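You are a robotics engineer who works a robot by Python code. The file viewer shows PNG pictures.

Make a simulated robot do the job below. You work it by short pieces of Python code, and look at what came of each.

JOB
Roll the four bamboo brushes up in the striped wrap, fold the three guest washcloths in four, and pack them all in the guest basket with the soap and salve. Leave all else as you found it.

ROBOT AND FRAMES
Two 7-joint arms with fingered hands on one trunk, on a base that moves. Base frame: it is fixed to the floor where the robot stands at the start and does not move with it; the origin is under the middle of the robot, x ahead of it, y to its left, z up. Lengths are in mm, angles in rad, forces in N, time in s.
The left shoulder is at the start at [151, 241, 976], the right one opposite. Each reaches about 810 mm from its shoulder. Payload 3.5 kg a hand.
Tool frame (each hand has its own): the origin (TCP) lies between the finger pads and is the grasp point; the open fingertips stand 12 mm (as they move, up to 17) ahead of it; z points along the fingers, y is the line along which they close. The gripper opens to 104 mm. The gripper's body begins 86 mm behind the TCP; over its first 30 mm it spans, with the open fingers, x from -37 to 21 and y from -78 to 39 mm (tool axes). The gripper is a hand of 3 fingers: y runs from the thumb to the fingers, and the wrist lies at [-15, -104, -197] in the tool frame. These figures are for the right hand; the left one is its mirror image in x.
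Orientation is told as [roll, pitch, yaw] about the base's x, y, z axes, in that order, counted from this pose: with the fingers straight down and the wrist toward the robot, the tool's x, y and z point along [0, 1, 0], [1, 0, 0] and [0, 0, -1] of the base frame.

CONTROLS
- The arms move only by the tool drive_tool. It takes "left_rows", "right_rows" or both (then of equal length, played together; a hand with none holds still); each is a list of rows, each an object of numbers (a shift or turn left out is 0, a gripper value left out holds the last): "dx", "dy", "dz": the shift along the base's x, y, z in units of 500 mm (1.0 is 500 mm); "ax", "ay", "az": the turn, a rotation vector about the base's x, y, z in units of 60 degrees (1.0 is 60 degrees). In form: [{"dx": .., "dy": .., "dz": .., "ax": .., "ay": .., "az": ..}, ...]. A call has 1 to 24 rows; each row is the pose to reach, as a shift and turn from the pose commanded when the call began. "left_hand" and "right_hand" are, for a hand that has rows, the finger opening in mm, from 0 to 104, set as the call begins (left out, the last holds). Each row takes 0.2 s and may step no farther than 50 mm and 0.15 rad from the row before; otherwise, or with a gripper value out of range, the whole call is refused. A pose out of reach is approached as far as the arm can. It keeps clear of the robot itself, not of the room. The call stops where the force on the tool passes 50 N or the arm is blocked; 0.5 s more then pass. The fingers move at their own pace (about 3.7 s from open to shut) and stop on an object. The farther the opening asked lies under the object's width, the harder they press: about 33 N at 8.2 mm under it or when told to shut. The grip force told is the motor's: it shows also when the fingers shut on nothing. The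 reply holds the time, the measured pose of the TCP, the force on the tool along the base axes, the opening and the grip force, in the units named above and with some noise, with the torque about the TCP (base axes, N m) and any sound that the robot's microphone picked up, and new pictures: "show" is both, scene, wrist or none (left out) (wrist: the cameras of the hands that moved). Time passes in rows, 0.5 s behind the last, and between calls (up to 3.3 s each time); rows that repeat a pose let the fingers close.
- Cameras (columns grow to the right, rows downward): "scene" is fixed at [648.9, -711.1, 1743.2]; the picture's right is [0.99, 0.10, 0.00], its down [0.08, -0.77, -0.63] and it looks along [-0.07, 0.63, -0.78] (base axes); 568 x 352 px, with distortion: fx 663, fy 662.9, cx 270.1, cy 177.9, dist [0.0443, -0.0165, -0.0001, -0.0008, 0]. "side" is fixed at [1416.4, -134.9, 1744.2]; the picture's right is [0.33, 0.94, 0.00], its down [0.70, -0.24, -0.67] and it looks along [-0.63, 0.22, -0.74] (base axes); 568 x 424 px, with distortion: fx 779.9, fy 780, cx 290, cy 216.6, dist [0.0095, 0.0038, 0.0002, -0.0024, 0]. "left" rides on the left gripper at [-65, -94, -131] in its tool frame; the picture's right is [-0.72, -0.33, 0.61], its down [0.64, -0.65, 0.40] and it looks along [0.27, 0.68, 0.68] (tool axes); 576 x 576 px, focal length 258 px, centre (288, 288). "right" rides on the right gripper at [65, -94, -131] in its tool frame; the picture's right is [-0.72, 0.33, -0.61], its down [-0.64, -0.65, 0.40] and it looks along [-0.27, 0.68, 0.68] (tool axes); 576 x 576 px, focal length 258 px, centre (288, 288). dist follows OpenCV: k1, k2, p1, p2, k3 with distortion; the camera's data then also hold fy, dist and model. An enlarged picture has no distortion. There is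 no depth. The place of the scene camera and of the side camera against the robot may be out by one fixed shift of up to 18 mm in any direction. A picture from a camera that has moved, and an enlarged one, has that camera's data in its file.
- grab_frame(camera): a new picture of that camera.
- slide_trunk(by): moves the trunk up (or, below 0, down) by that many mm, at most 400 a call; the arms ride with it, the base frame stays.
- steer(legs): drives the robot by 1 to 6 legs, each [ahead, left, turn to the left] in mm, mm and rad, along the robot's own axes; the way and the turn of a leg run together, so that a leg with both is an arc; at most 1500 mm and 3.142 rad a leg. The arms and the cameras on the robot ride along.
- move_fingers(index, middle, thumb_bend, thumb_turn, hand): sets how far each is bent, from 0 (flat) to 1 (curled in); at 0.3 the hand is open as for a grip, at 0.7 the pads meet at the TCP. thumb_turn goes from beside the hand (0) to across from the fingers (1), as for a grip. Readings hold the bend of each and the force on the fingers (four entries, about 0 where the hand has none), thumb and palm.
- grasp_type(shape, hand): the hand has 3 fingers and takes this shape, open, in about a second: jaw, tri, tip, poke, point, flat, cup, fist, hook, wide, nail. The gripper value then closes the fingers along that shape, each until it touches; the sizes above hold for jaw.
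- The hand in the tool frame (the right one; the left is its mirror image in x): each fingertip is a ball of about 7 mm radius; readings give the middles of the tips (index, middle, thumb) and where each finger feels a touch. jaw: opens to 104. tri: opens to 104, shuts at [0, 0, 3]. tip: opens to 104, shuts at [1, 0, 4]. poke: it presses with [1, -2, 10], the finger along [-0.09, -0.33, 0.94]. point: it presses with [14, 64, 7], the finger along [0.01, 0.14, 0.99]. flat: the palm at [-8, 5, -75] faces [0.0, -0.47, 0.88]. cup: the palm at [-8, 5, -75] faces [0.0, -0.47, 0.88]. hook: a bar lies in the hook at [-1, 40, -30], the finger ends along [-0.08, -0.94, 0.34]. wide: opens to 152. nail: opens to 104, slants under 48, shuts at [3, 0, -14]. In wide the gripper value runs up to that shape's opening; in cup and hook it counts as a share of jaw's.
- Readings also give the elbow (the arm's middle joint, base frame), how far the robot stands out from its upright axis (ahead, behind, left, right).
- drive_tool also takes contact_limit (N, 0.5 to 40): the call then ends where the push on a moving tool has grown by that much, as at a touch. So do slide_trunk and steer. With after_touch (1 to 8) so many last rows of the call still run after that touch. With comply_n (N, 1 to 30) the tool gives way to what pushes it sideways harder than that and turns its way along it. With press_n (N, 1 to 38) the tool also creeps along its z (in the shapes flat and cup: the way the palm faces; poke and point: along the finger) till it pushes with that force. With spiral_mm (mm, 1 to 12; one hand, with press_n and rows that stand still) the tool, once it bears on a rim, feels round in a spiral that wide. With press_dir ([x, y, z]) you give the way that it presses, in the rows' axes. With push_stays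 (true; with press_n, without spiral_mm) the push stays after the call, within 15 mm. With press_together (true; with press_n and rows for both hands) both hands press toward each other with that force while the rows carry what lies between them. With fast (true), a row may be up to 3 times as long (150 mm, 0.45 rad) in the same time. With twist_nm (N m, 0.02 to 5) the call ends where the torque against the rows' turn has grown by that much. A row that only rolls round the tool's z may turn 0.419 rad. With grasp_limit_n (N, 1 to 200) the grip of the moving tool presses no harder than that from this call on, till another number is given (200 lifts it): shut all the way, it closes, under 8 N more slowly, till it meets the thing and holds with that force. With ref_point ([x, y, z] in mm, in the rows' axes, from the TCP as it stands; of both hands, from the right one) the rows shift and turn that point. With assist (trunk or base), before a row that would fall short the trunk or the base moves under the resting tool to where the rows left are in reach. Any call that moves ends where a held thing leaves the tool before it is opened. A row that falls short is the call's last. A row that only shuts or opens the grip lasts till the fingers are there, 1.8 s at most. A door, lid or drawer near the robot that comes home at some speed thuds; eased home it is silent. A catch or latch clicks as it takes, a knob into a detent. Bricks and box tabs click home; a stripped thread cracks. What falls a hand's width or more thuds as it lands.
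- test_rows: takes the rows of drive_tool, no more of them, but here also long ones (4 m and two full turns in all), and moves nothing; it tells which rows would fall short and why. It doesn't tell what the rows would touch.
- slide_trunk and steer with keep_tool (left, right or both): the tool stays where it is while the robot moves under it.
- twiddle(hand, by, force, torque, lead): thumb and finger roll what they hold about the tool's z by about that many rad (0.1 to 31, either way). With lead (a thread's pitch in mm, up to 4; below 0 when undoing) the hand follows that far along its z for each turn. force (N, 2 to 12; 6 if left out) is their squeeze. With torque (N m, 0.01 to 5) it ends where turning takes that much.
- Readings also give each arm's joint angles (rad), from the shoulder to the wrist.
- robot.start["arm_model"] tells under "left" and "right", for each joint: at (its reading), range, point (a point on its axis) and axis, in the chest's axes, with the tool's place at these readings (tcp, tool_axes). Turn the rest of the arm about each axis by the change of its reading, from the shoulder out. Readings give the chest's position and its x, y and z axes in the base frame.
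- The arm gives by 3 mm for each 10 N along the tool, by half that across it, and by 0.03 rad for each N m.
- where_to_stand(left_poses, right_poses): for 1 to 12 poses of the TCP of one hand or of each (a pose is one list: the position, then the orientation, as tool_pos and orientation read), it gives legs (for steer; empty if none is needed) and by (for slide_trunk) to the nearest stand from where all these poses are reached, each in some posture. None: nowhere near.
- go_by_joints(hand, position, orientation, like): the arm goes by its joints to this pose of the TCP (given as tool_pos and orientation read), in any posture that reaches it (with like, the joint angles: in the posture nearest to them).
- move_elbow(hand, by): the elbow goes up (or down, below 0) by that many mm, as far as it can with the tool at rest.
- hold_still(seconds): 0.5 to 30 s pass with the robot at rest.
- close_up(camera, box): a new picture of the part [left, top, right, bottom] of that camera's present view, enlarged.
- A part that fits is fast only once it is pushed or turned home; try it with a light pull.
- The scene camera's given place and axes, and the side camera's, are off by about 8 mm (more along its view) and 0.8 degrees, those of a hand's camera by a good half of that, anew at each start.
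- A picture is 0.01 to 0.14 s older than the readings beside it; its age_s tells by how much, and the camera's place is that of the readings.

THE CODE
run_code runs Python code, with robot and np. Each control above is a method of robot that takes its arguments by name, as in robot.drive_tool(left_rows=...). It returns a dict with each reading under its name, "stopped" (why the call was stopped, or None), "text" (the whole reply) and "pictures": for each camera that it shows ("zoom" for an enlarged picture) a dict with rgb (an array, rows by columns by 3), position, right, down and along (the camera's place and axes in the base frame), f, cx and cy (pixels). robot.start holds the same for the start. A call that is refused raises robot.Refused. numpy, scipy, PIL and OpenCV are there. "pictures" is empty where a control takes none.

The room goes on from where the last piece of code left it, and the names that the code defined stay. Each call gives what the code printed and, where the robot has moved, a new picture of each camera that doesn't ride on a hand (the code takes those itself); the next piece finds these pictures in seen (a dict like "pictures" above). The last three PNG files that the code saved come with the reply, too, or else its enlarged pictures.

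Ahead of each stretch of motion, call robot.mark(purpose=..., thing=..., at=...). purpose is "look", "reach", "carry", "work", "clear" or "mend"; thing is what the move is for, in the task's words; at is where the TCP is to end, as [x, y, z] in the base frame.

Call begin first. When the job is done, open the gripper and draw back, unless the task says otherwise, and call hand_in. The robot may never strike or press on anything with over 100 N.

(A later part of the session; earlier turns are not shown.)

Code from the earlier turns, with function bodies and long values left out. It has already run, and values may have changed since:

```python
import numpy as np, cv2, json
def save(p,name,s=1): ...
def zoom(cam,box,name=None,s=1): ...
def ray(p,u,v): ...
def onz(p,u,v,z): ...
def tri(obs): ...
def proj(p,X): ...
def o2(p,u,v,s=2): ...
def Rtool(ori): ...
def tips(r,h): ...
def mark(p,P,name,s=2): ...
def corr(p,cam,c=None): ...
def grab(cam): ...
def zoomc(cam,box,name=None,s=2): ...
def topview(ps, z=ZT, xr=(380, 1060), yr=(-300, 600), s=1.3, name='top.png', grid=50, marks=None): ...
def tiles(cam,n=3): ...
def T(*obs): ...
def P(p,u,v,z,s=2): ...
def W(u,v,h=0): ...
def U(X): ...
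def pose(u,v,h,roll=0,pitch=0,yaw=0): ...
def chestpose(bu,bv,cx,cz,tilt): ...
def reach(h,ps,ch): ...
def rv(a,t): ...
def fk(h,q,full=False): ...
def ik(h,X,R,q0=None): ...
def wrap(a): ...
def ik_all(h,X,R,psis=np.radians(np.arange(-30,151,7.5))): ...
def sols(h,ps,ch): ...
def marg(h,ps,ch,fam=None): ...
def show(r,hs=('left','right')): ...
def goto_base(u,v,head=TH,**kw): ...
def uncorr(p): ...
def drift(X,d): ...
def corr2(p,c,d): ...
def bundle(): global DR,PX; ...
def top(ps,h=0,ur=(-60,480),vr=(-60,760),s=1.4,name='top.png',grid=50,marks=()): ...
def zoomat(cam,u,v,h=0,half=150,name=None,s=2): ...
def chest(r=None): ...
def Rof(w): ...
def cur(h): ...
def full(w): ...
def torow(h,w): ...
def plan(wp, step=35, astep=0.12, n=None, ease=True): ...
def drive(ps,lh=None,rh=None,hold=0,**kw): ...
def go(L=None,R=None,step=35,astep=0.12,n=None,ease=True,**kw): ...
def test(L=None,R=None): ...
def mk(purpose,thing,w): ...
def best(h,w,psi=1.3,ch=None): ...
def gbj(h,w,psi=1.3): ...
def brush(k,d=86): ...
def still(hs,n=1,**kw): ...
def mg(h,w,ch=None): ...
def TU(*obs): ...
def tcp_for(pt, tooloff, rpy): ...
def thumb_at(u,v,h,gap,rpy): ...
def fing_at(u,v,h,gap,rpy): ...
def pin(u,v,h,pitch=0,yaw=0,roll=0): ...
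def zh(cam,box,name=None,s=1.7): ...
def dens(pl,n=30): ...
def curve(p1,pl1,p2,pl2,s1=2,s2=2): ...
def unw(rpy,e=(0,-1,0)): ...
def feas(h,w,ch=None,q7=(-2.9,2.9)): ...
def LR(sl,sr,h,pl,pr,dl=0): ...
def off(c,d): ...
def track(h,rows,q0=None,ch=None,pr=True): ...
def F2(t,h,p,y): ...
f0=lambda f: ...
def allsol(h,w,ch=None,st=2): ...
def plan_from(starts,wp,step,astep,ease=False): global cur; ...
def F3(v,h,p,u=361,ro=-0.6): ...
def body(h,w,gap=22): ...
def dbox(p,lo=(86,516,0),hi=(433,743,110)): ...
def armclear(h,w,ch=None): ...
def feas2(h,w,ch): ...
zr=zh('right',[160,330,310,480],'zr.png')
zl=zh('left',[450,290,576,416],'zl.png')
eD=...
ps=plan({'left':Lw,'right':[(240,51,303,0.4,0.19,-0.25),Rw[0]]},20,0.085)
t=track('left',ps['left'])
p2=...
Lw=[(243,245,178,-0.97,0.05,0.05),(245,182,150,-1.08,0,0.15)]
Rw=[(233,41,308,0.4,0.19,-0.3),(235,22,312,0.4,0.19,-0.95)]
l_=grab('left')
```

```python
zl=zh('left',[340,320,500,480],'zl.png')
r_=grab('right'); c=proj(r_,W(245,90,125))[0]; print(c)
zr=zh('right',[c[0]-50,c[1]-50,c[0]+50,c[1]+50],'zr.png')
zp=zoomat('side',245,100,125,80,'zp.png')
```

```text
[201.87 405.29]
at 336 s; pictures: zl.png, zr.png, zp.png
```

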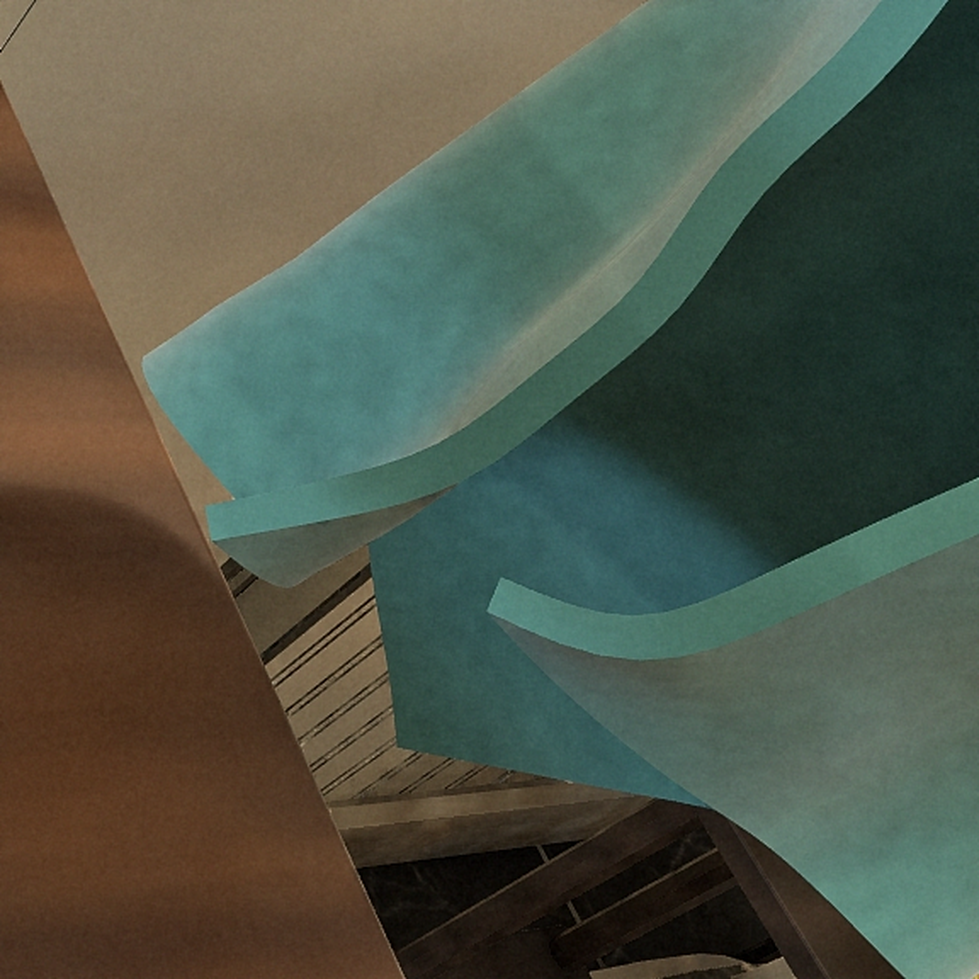

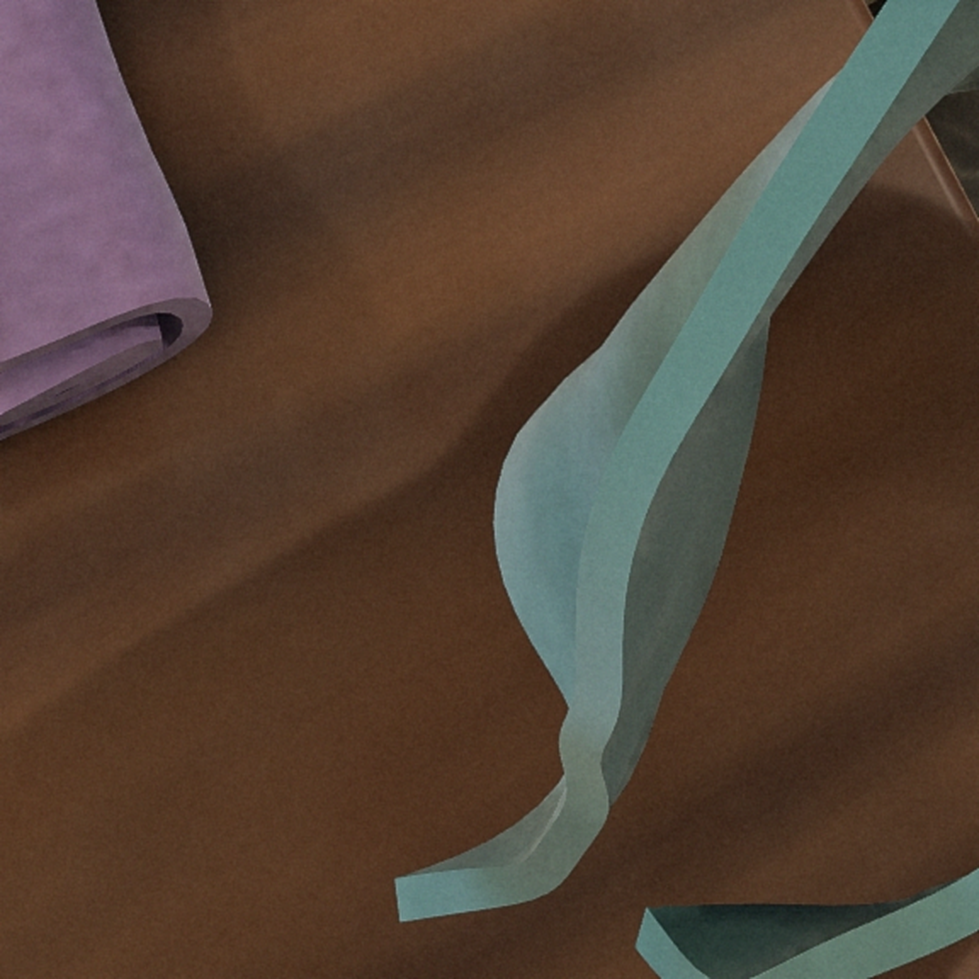

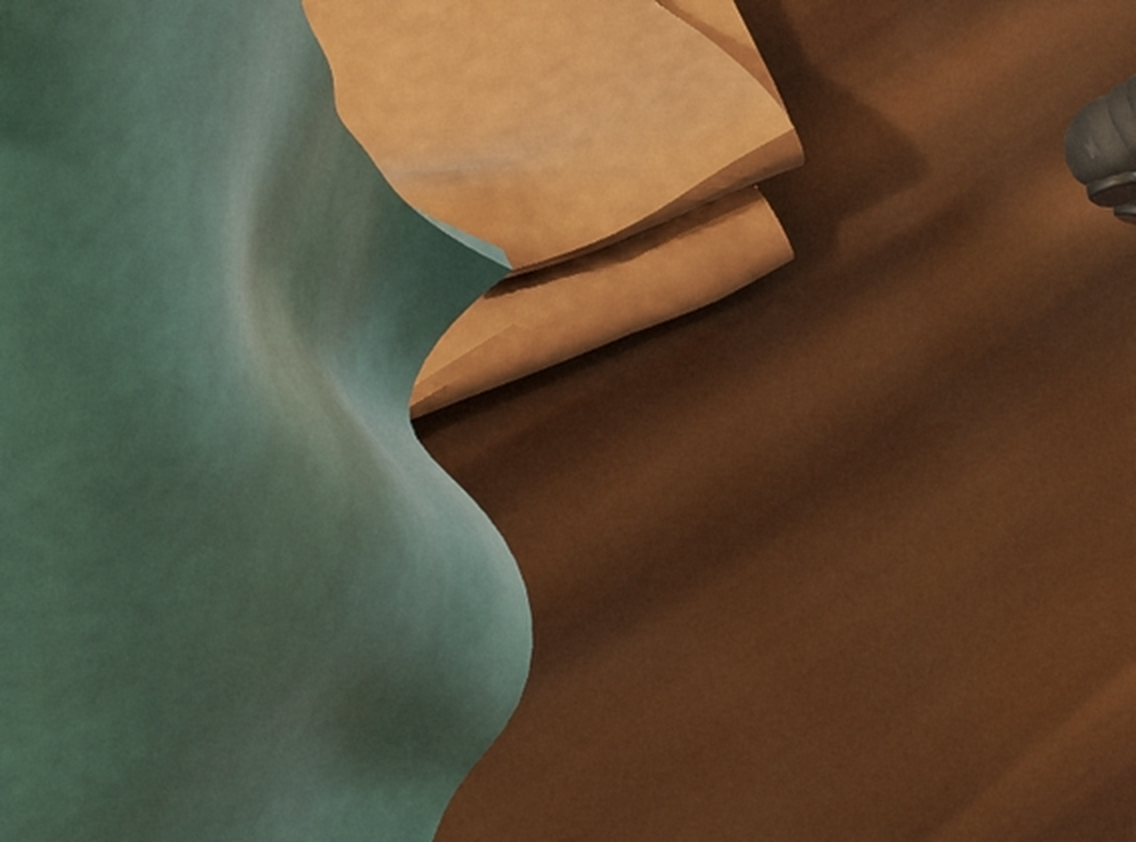

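```python
print('B',TU((zl,209,523,1.7),(zr,398,900,1.7),(zp,507,260,2)))
print('C',TU((zl,495,594,1.7),(zr,643,928,1.7)))
eA=curve(zp,[(507,260),(470,240),(430,218),(395,192),(365,150),(338,110)],zl,[(209,523),(300,505),(400,482),(470,452),(560,385),(640,315),(700,235),(760,160)],2,1.7); print(eA)
eA2=curve(zl,[(209,523),(300,505),(400,482),(470,452),(560,385),(640,315)],zr,[(398,900),(470,890),(530,878),(570,840),(586,805),(582,750),(597,700),(602,590),(630,480)],1.7,1.7); print(eA2)
eD=curve(zp,[(510,270),(470,302),(435,345),(412,395),(415,430),(450,480),(500,540),(530,620)],zl,[(213,541),(250,568),(290,587),(330,568),(370,545),(300,520),(235,497),(170,415),(143,362)],2,1.7); print(eD)
```

```text
B (array([212.3, 114. , 119. ]), [1.0, 1.8, 2.3])
C (array([196.2,  93.8, 135. ]), [0.4, 0.4])
[[212.9 111.1 120.9   0. ]
 [210.9 106.7 127.8   0.1]
 [209.  101.9 135.4   0.1]
 [207.8  97.8 144.1   0.1]
 [208.6  93.9 158.5   0. ]
 [213.   88.7 176.8   0. ]]
[[212.3 115.7 120.5   0.3]
 [209.7 110.  129.7   0.1]
 [207.3 104.  139.4   0. ]
 [206.4 100.8 147.4   0. ]
 [206.3  99.3 161.    0. ]
 [206.5  98.8 173.3   0.4]]
[[211.7 112.  116.4   0. ]
 [210.4 105.4 113.    0. ]
 [210.5  98.5 108.8   0.1]
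 [212.4  92.5 103.7   0.1]
 [219.7  88.2 107.1   0. ]
 [225.9  89.2 100.2   0.1]
 [236.5  90.1  96.1   0.1]
 [247.6  86.8  91.3   0. ]]
at 336 s; pictures: none, as the robot has not moved
```

```python
ob=(-1.08,0,0.33); g=30
Lw=[thumb_at(200,135,129,g,(-1.08,0,0.27)),thumb_at(199,110,123,g,ob),thumb_at(199.5,92,123,g,ob)]
print(np.round(Lw,1)); print([a for a in armclear('left',Lw[-1]) if 50<a[0]<110])
mk('mend','teal guest washcloth (second corner)',Lw[-1])
r=go(L=Lw,step=[16,12,8],lh=g)
zl=zh('left',[250,300,410,460],'zl.png')
r_=grab('right'); c=proj(r_,W(210,100,125))[0]
zr=zh('right',[c[0]-40,c[1]-40,c[0]+40,c[1]+40],'zr.png')
zp=zoomat('side',215,105,125,70,'zp.png')
```

```text
[[221.5 143.4 130.3  -1.1   0.    0.3]
 [220.  119.7 124.3  -1.1   0.    0.3]
 [220.5 101.7 124.3  -1.1   0.    0.3]]
[(53, 0.42, 83), (60, 0.42, 76), (68, 0.42, 83), (75, 0.37, 102), (82, 0.25, 125), (90, 0.13, 149), (98, 0.01, 174)]
t 337.7 stopped: None 
  left uvh [221.1 101.6 124.3] rpy [-1.08  0.    0.33] F [-2.9  4.7  0. ] gap 28.5 grip 0.0 q [ 1.01  0.4  -1.56  2.1  -0.28 -1.2   2.56] elb [ 67. 519. 197.]
   ["left joints allow a turn about the tool's z of: [4.189, -1.92]"]
at 339 s; pictures: scene, side, zl.png, zr.png, zp.png
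```

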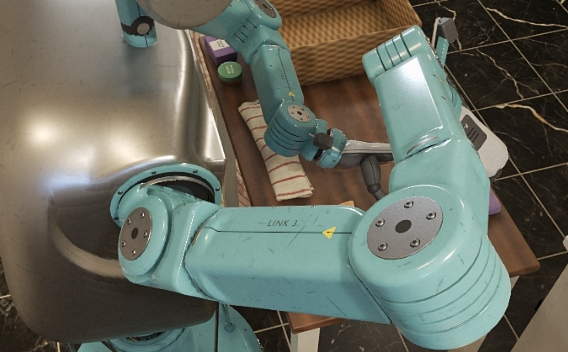

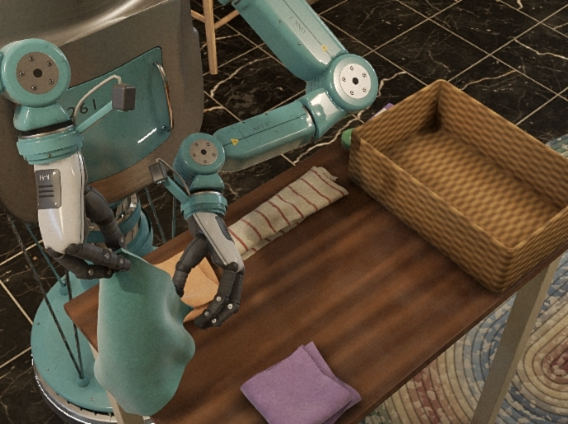

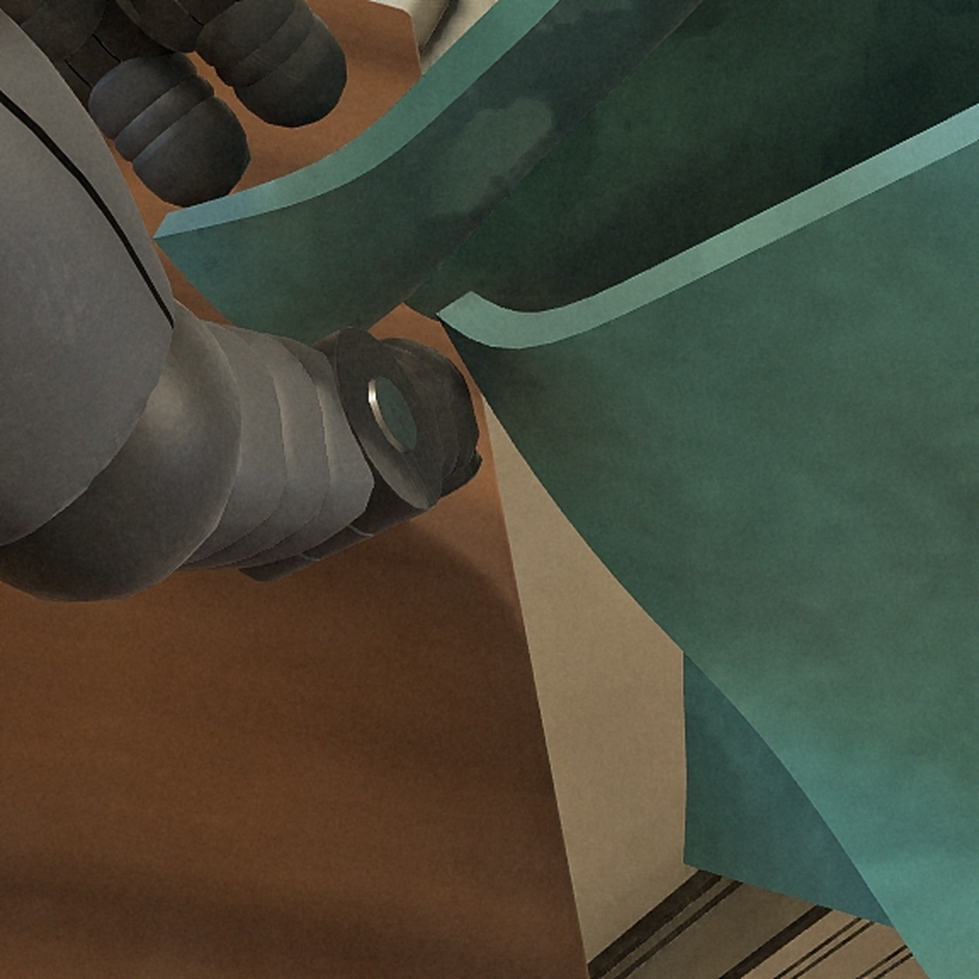

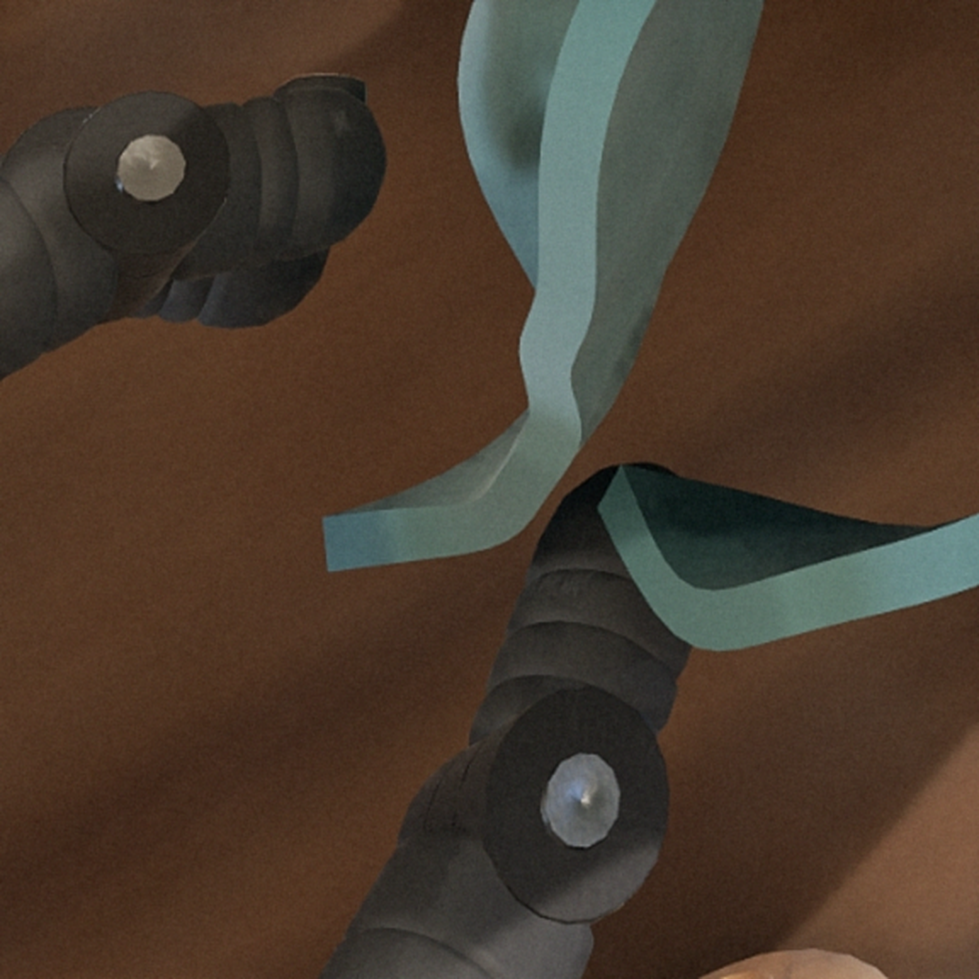

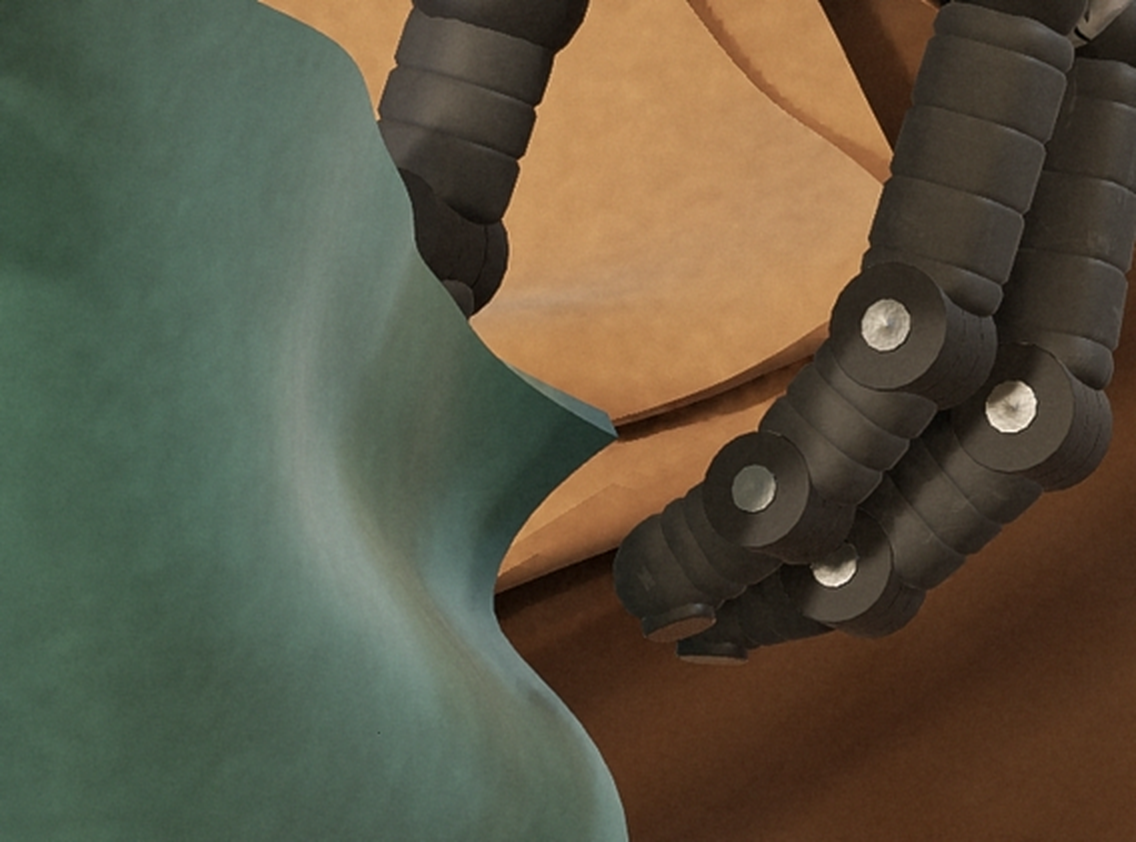

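```python
gs=np.maximum(29-5.6*np.arange(1,8),0)
rows=[thumb_at(200+5*min(1,s*1.5),92-2*s,123,g,ob) for g,s in zip(gs,np.arange(1,8)/7)]
r=drive({'left':rows},lh=0,grasp_limit_n=20)
print(r['left_fingertips'])
zl=zh('left',[240,290,400,450],'zl.png')
r_=grab('right'); c=proj(r_,W(210,100,125))[0]
zr=zh('right',[c[0]-40,c[1]-40,c[0]+40,c[1]+40],'zr.png')
zp=zoomat('side',215,105,125,70,'zp.png')
```

```text
t 340.3 stopped: None 
  left uvh [212.1  95.2 124.3] rpy [-1.08  0.    0.33] F [-2.2  4.8  0.3] gap 0.0 grip 19.9 q [ 1.    0.38 -1.57  2.1  -0.3  -1.23  2.57] elb [ 67. 512. 195.]
   ["left joints allow a turn about the tool's z of: [4.363, -1.92]"]
[[-7.0, 3.9, 5.1], [10.7, 2.6, 4.7], [-0.1, -8.8, 4.2]]
at 342 s; pictures: scene, side, zl.png, zr.png, zp.png
```

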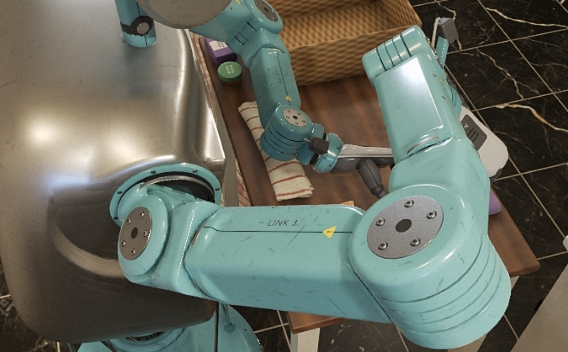

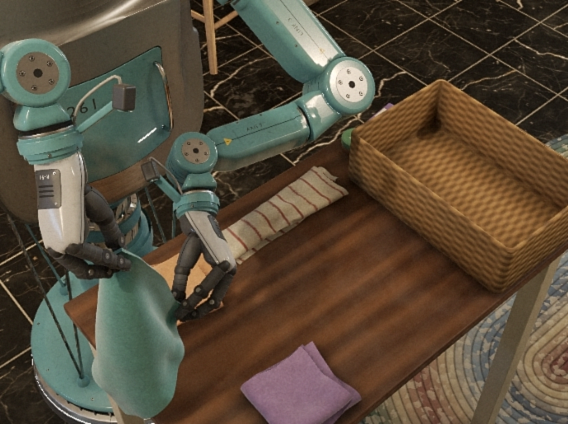

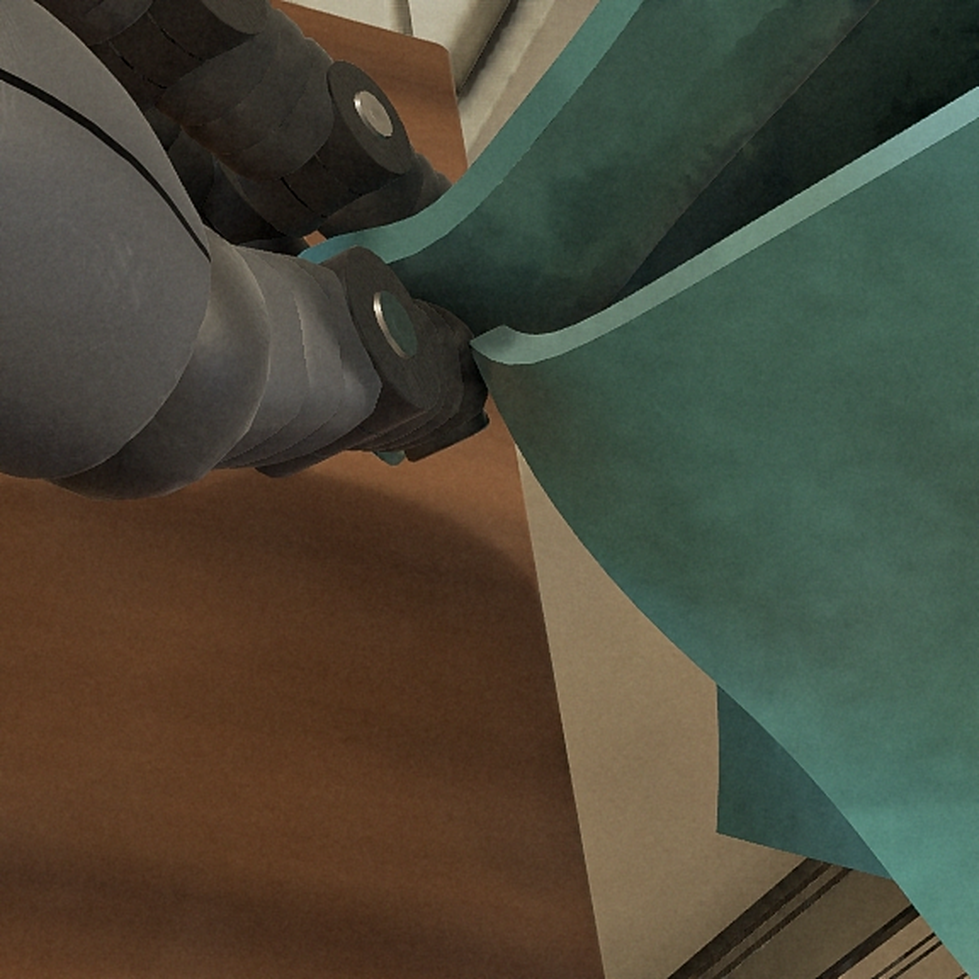

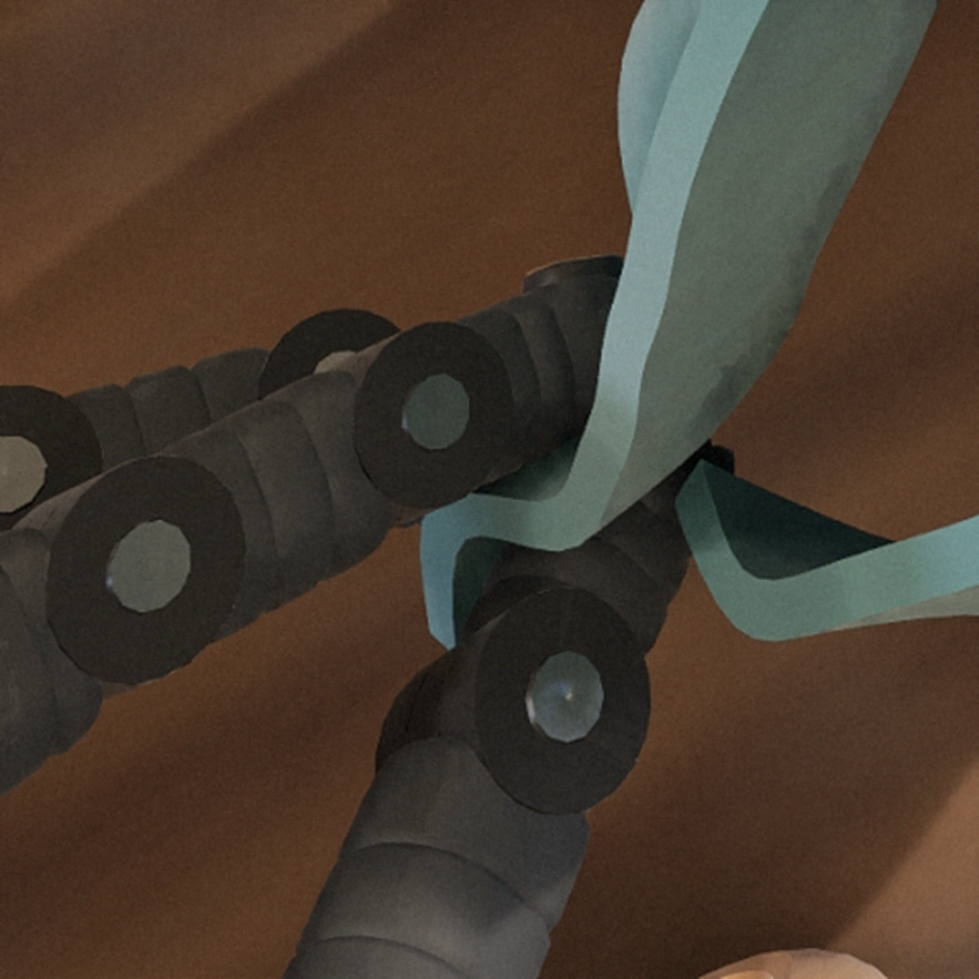

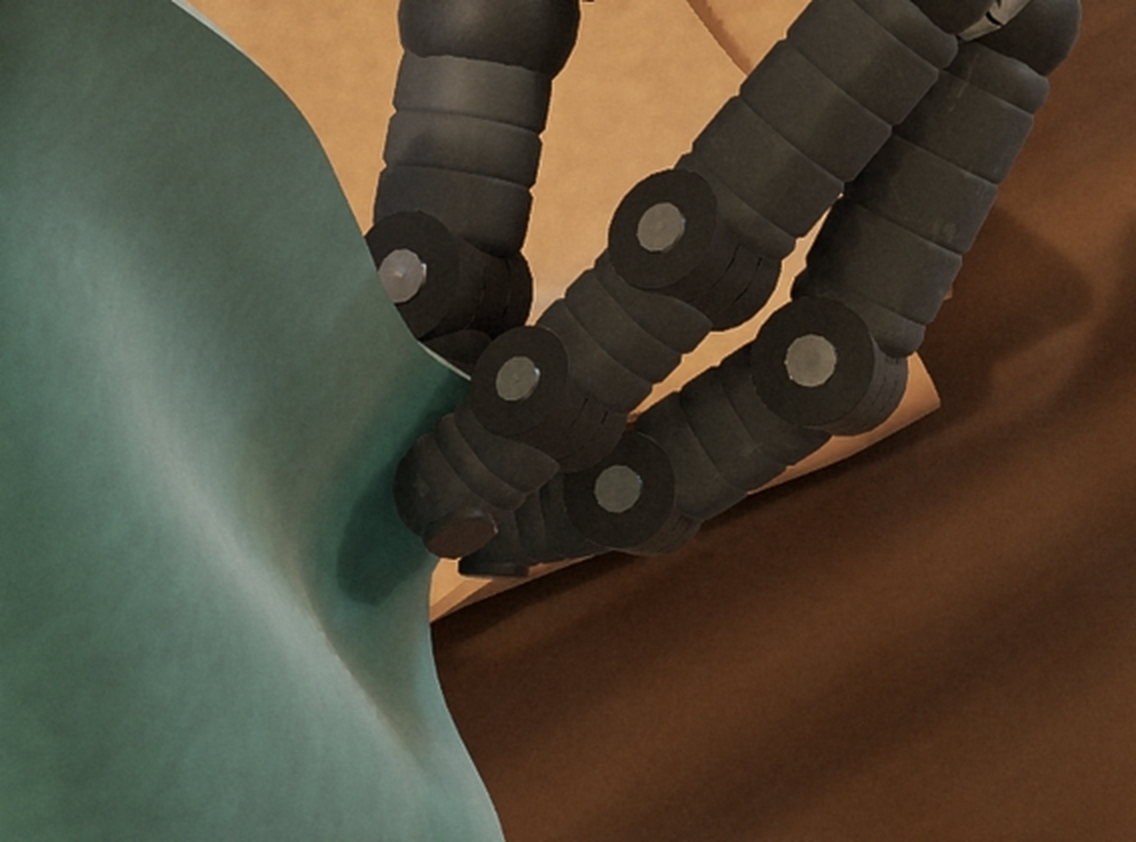

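```python
Rw=[(222,10,296,0.5,0.22,-0.62),(205,0,276,0.6,0.26,-0.28),(192,-5,258,0.68,0.3,0)]
Lw=[(208,133,146,-0.88,0.08,0.25),(200,176,196,-0.64,0.2,0.12),(192,191,258,-0.42,0.3,0)]
ps=plan({'left':Lw,'right':Rw},14,0.08); print(len(ps['left']))
print([round(np.linalg.norm(a[:3]-b[:3])) for a,b in zip(ps['left'],ps['right'])])
tl=track('left',ps['left'][::2]); print('R'); tr=track('right',ps['right'][::2])
test(L=ps['left'],R=ps['right'])
```

```text
15
[201, 200, 198, 196, 194, 193, 193, 193, 194, 193, 193, 194, 194, 195, 196]
(68, np.float64(0.38), np.float64(0.09), array([ 0.97,  0.4 , -1.51,  2.13, -0.24, -1.23,  2.48]))
(68, np.float64(0.32), np.float64(0.16), array([ 1.  ,  0.44, -1.45,  2.2 , -0.07, -1.26,  2.36]))
(68, np.float64(0.26), np.float64(0.21), array([ 1.04,  0.48, -1.36,  2.25,  0.13, -1.31,  2.22]))
(68, np.float64(0.22), np.float64(0.26), array([ 1.1 ,  0.51, -1.26,  2.3 ,  0.39, -1.38,  2.08]))
(68, np.float64(0.21), np.float64(0.27), array([ 1.18,  0.53, -1.16,  2.3 ,  0.66, -1.47,  1.94]))
(68, np.float64(0.25), np.float64(0.21), array([ 1.28,  0.51, -1.09,  2.26,  0.87, -1.57,  1.84]))
(68, np.float64(0.31), np.float64(0.17), array([ 1.37,  0.47, -1.04,  2.21,  1.04, -1.66,  1.76]))
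(68, np.float64(0.27), np.float64(0.11), array([ 1.44,  0.43, -1.01,  2.14,  1.15, -1.74,  1.7 ]))
R
(120, np.float64(0.23), np.float64(0.06), array([ 2.6 ,  0.75, -2.08,  2.29,  1.5 , -1.34,  2.52]))
(112, np.float64(0.17), np.float64(0.13), array([ 2.55,  0.88, -2.05,  2.34,  1.42, -1.3 ,  2.4 ]))
(105, np.float64(0.13), np.float64(0.17), array([ 2.49,  1.02, -2.03,  2.38,  1.37, -1.22,  2.23]))
(98, np.float64(0.12), np.float64(0.21), array([ 2.4 ,  1.15, -1.98,  2.4 ,  1.36, -1.13,  2.02]))
(98, np.float64(0.13), np.float64(0.21), array([ 2.53,  1.21, -2.17,  2.38,  1.43, -0.96,  1.81]))
(98, np.float64(0.17), np.float64(0.23), array([ 2.6 ,  1.25, -2.3 ,  2.35,  1.53, -0.84,  1.58]))
(98, np.float64(0.2), np.float64(0.22), array([ 2.62,  1.27, -2.37,  2.31,  1.66, -0.77,  1.36]))
(98, np.float64(0.18), np.float64(0.18), array([ 2.6 ,  1.28, -2.38,  2.27,  1.77, -0.75,  1.19]))
every row is in reach
left fingertips at the last pose, as now bent (base frame): [[738.0, 4.0, 1002.0], [728.0, 19.0, 993.0], [723.0, 7.0, 1002.0]]
right fingertips at the last pose, as now bent (base frame): [[803.0, -163.0, 1003.0], [804.0, -176.0, 992.0], [793.0, -175.0, 1001.0]]
at 342 s; pictures: scene, side
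```

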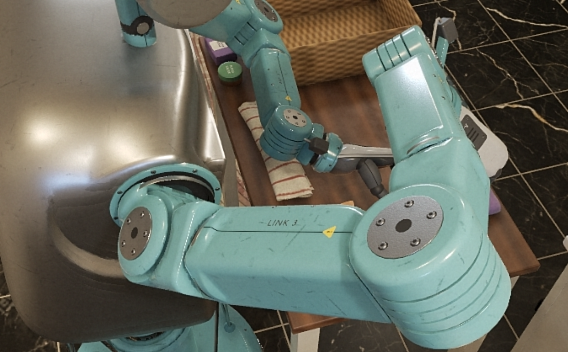

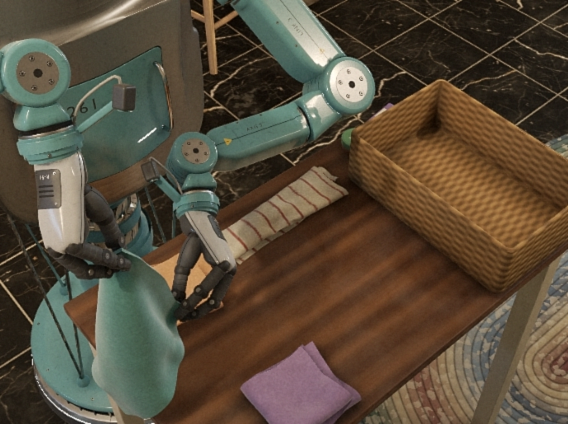

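```python
Rw=[(224,12,308,0.5,0.22,-0.62),(207,2,291,0.6,0.26,-0.28),(194,-5,260,0.68,0.3,0)]
Lw=[(209,135,158,-0.88,0.08,0.25),(202,178,210,-0.64,0.2,0.12),(194,191,260,-0.42,0.3,0)]
ps=plan({'left':Lw,'right':Rw},12,0.065); print(len(ps['left']),max(round(np.linalg.norm(a[:3]-b[:3])) for a,b in zip(ps['left'],ps['right'])))
mk('mend','teal guest washcloth (hang it by one edge)',Lw[-1])
r=drive(ps)
zp=zoomat('side',200,95,140,240,'zp.png')
l_=grab('left'); save(l_,'l.png',1.6); r_=grab('right'); save(r_,'r.png',1.6)
```

```text
17 202
t 345.3 stopped: None 
  left uvh [193.4 190.4 259.4] rpy [-0.42  0.3   0.  ] F [-1.8  0.9  0.9] gap 0.0 grip 20.2 q [ 1.69  0.52 -1.27  2.14  1.28 -1.49  1.79] elb [129. 555. 384.]
  right uvh [195.   -5.2 260. ] rpy [0.69 0.3  0.  ] F [ 0.4 -0.3 -1.3] gap 0.0 grip 19.9 q [ 2.33  1.33 -2.07  2.25  1.73 -0.84  1.2 ] elb [ -61. -339.  434.]
   ["left joints allow a turn about the tool's z of: [4.189, -2.269]", "right joints allow a turn about the tool's z of: [2.618, -3.665]"]
at 347 s; pictures: scene, side, zp.png, l.png, r.png
```

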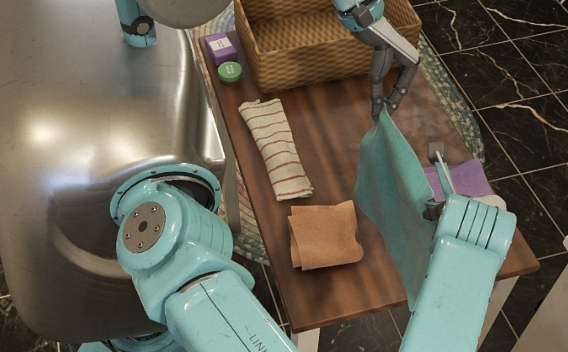

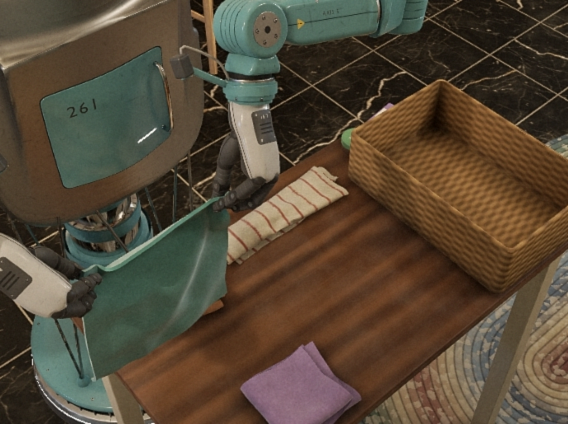

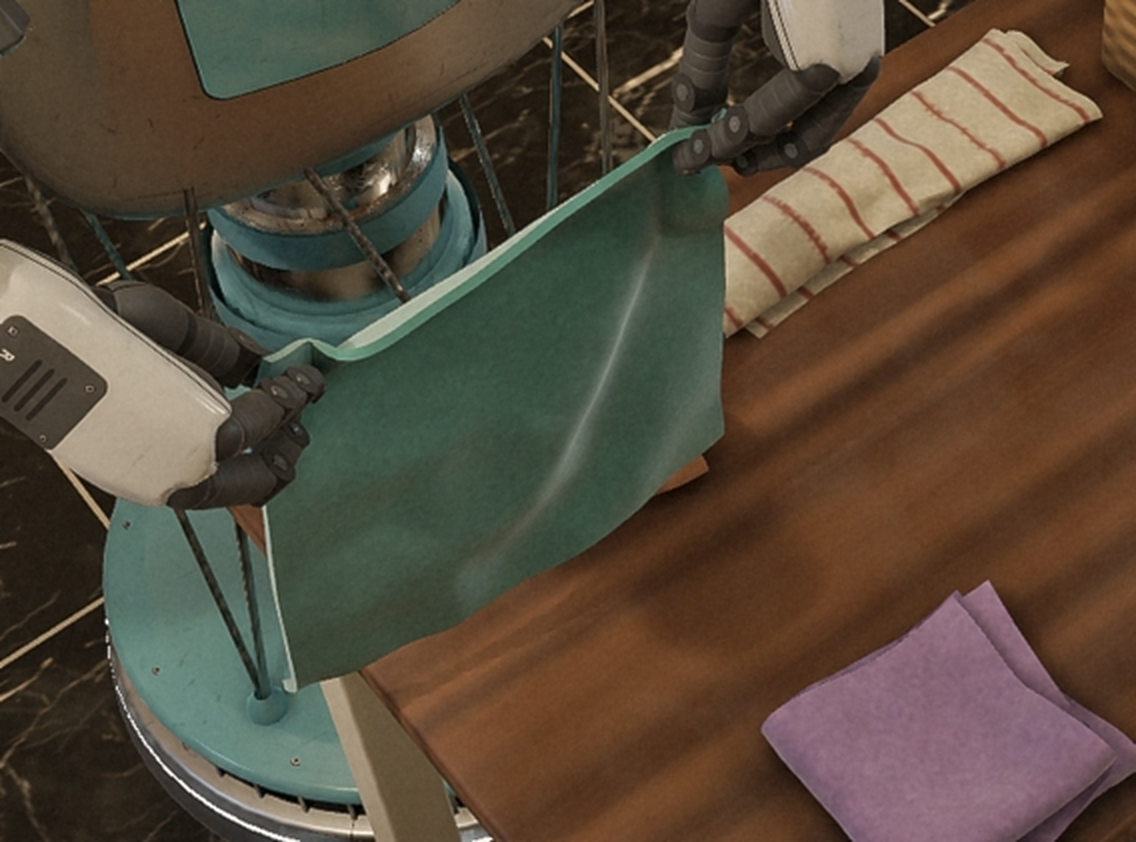

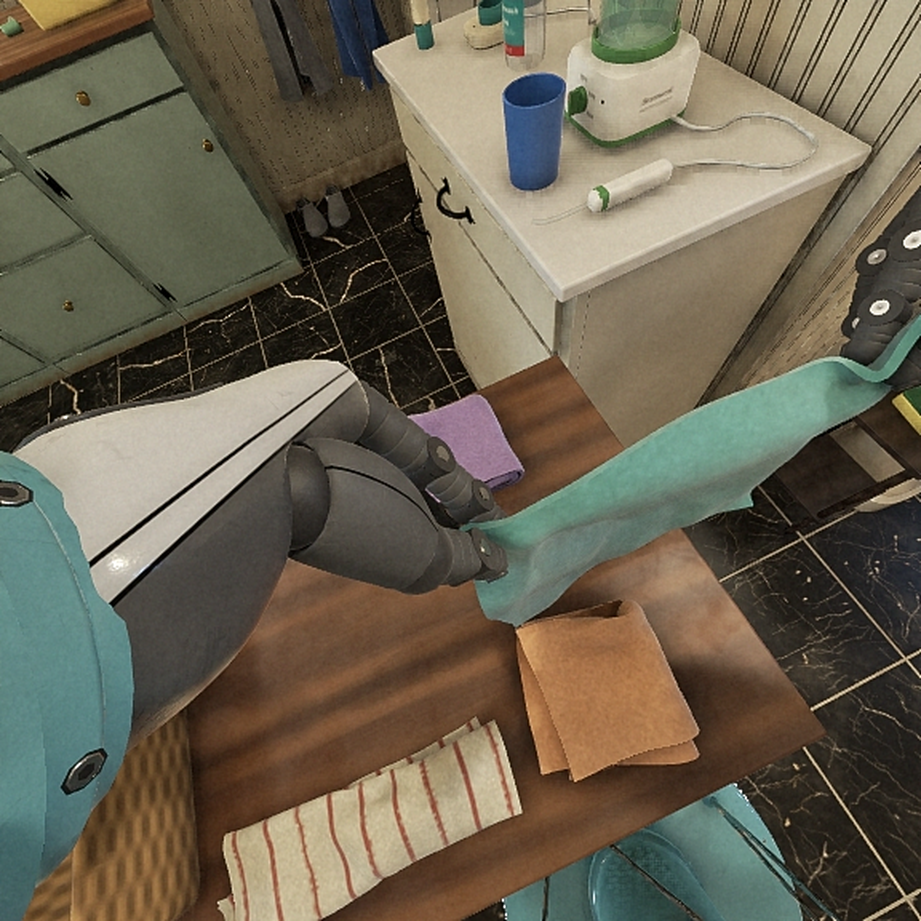

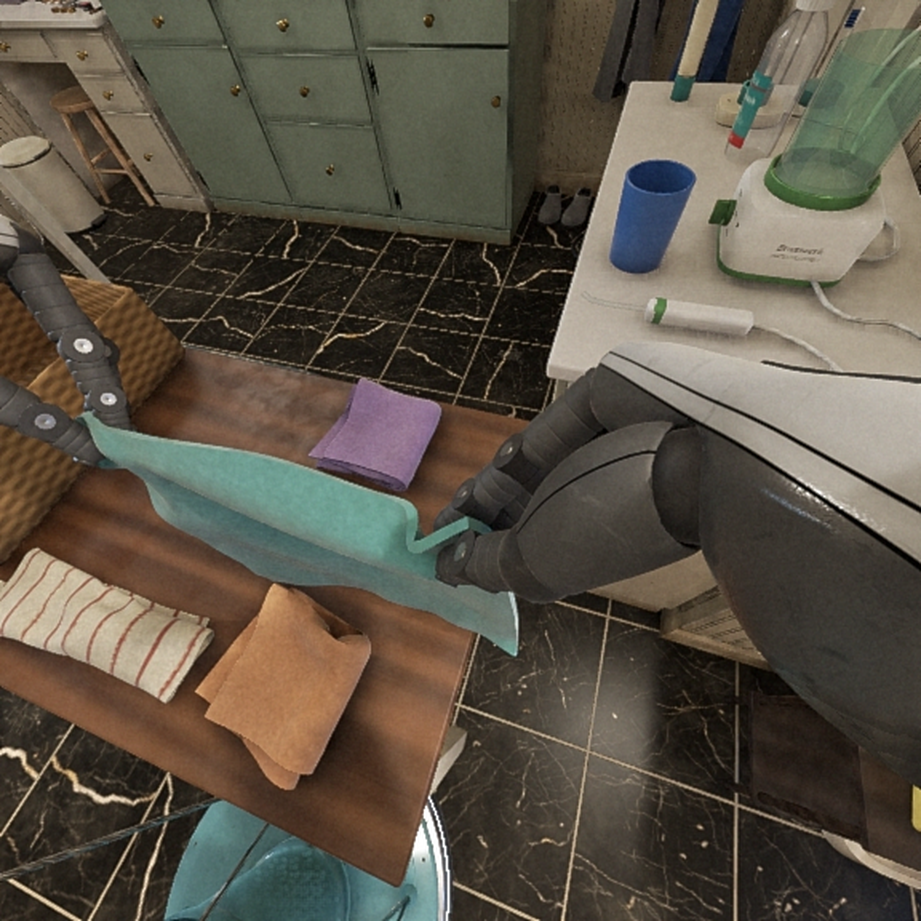

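```python
zp=zoomat('side',200,95,140,240,'zp.png')
zq=zoomat('scene',200,95,130,260,'zq.png')
r_=grab('right'); save(r_,'r.png',1.6); l_=grab('left')
```

```text
at 348 s; pictures: zp.png, zq.png, r.png
```

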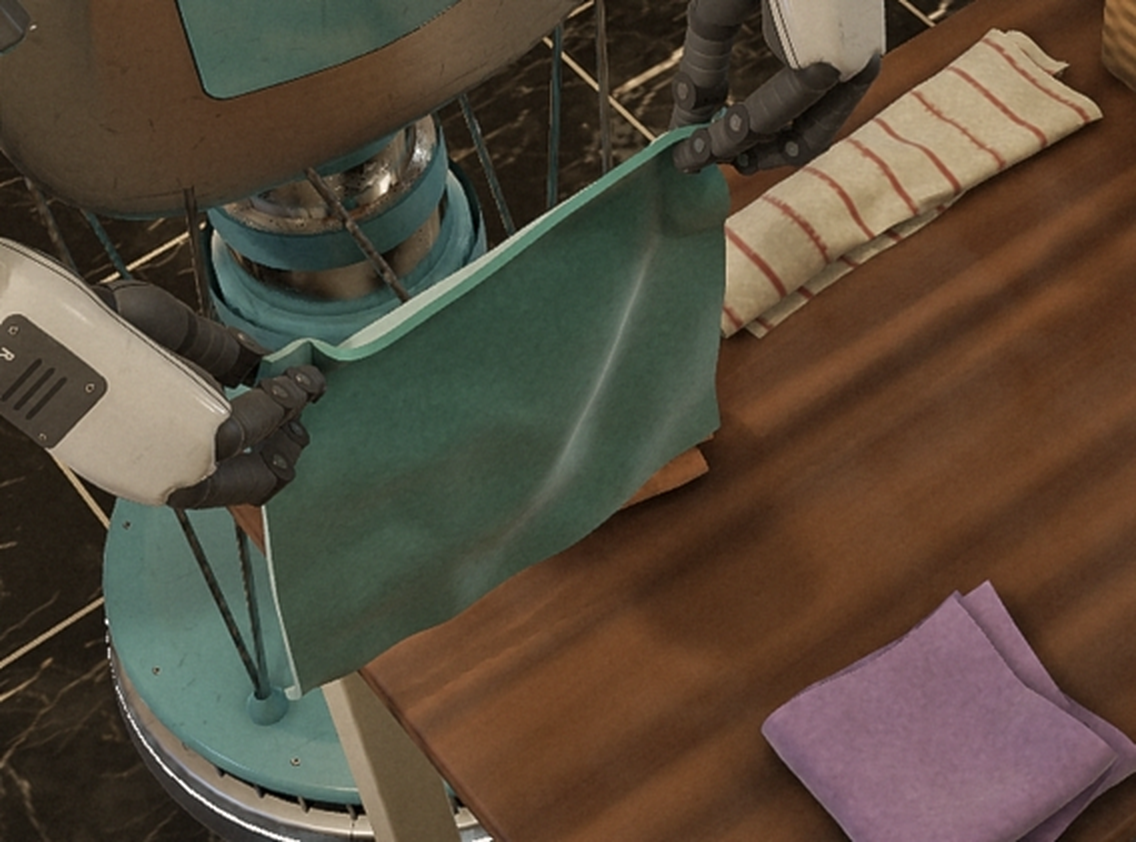

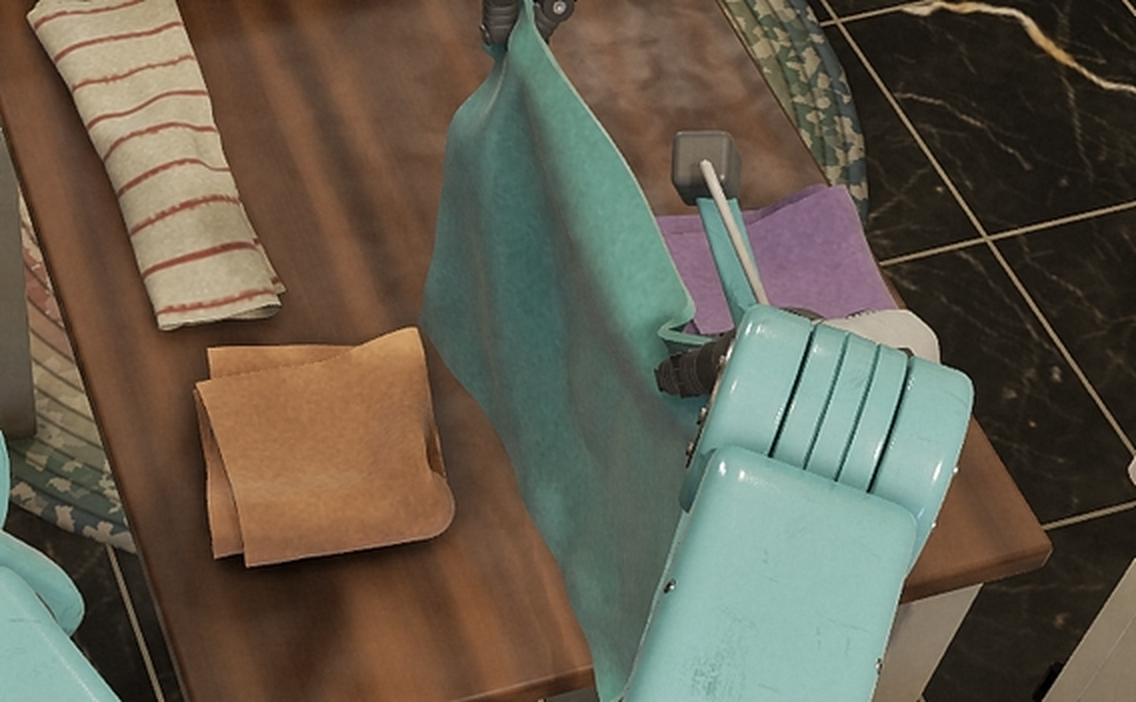

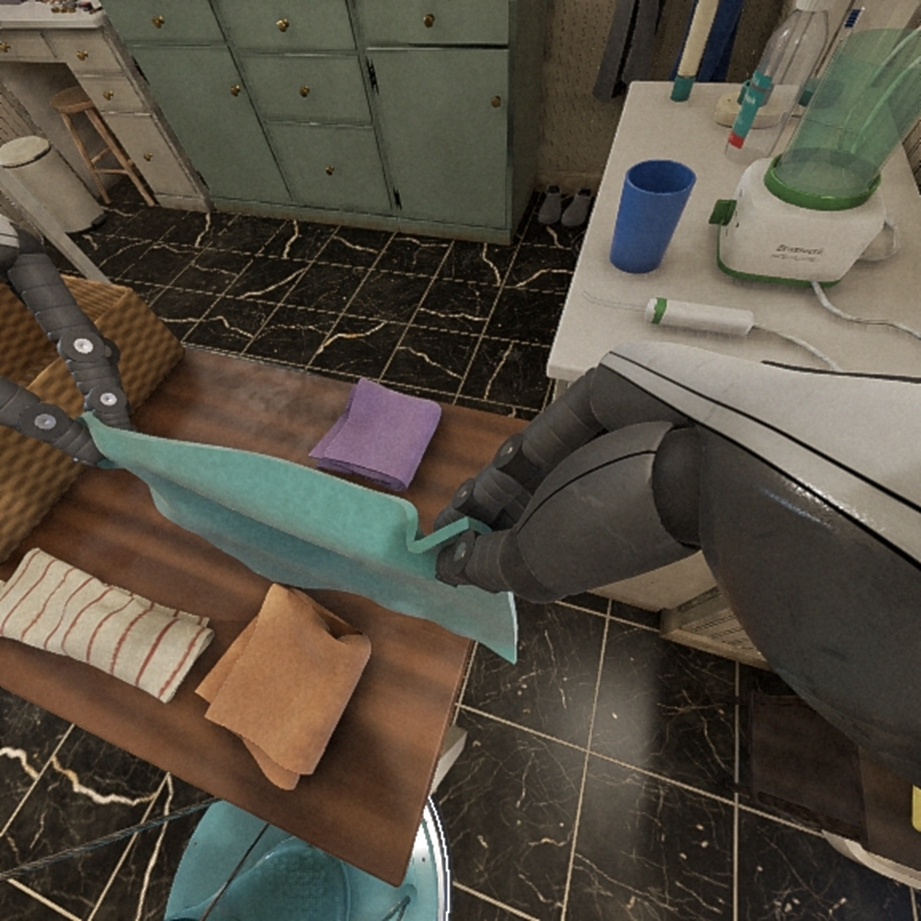

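```python
print('BR',TU((zp,297,698,2),(r_,514,660,1.6)))
print('BL',TU((zp,720,428,2),(zq,421,325,2)))
print(curve(zq,[(421,325),(450,370),(490,420),(520,490),(560,570),(590,660)],zp,[(720,428),(680,458),(620,512),(560,552),(500,585),(440,625),(370,660),(297,698)],2,2))
print('TR',TU((zp,263,358,2),(r_,470,522,1.6)))
print('TL',TU((zp,727,110,2),(r_,85,414,1.6)))
```

```text
BR (array([172.6, -37.7,  43.9]), [0.0, 0.0])
BL (array([170. , 195.5,  33.8]), [0.4, 0.4])
[[169.9 194.8  34.1   0.2]
 [173.8 162.9  35.9   0.4]
 [181.5 126.8  38.8   0.2]
 [180.7  83.5  39.4   0.3]
 [181.4  34.9  42.9   0.1]
 [176.1 -14.2  44.9   0.2]]
TR (array([192. , -10.8, 282.2]), [1.8, 1.8])
TL (array([194.6, 197.6, 269.7]), [2.3, 2.3])
at 348 s; pictures: none, as the robot has not moved
```

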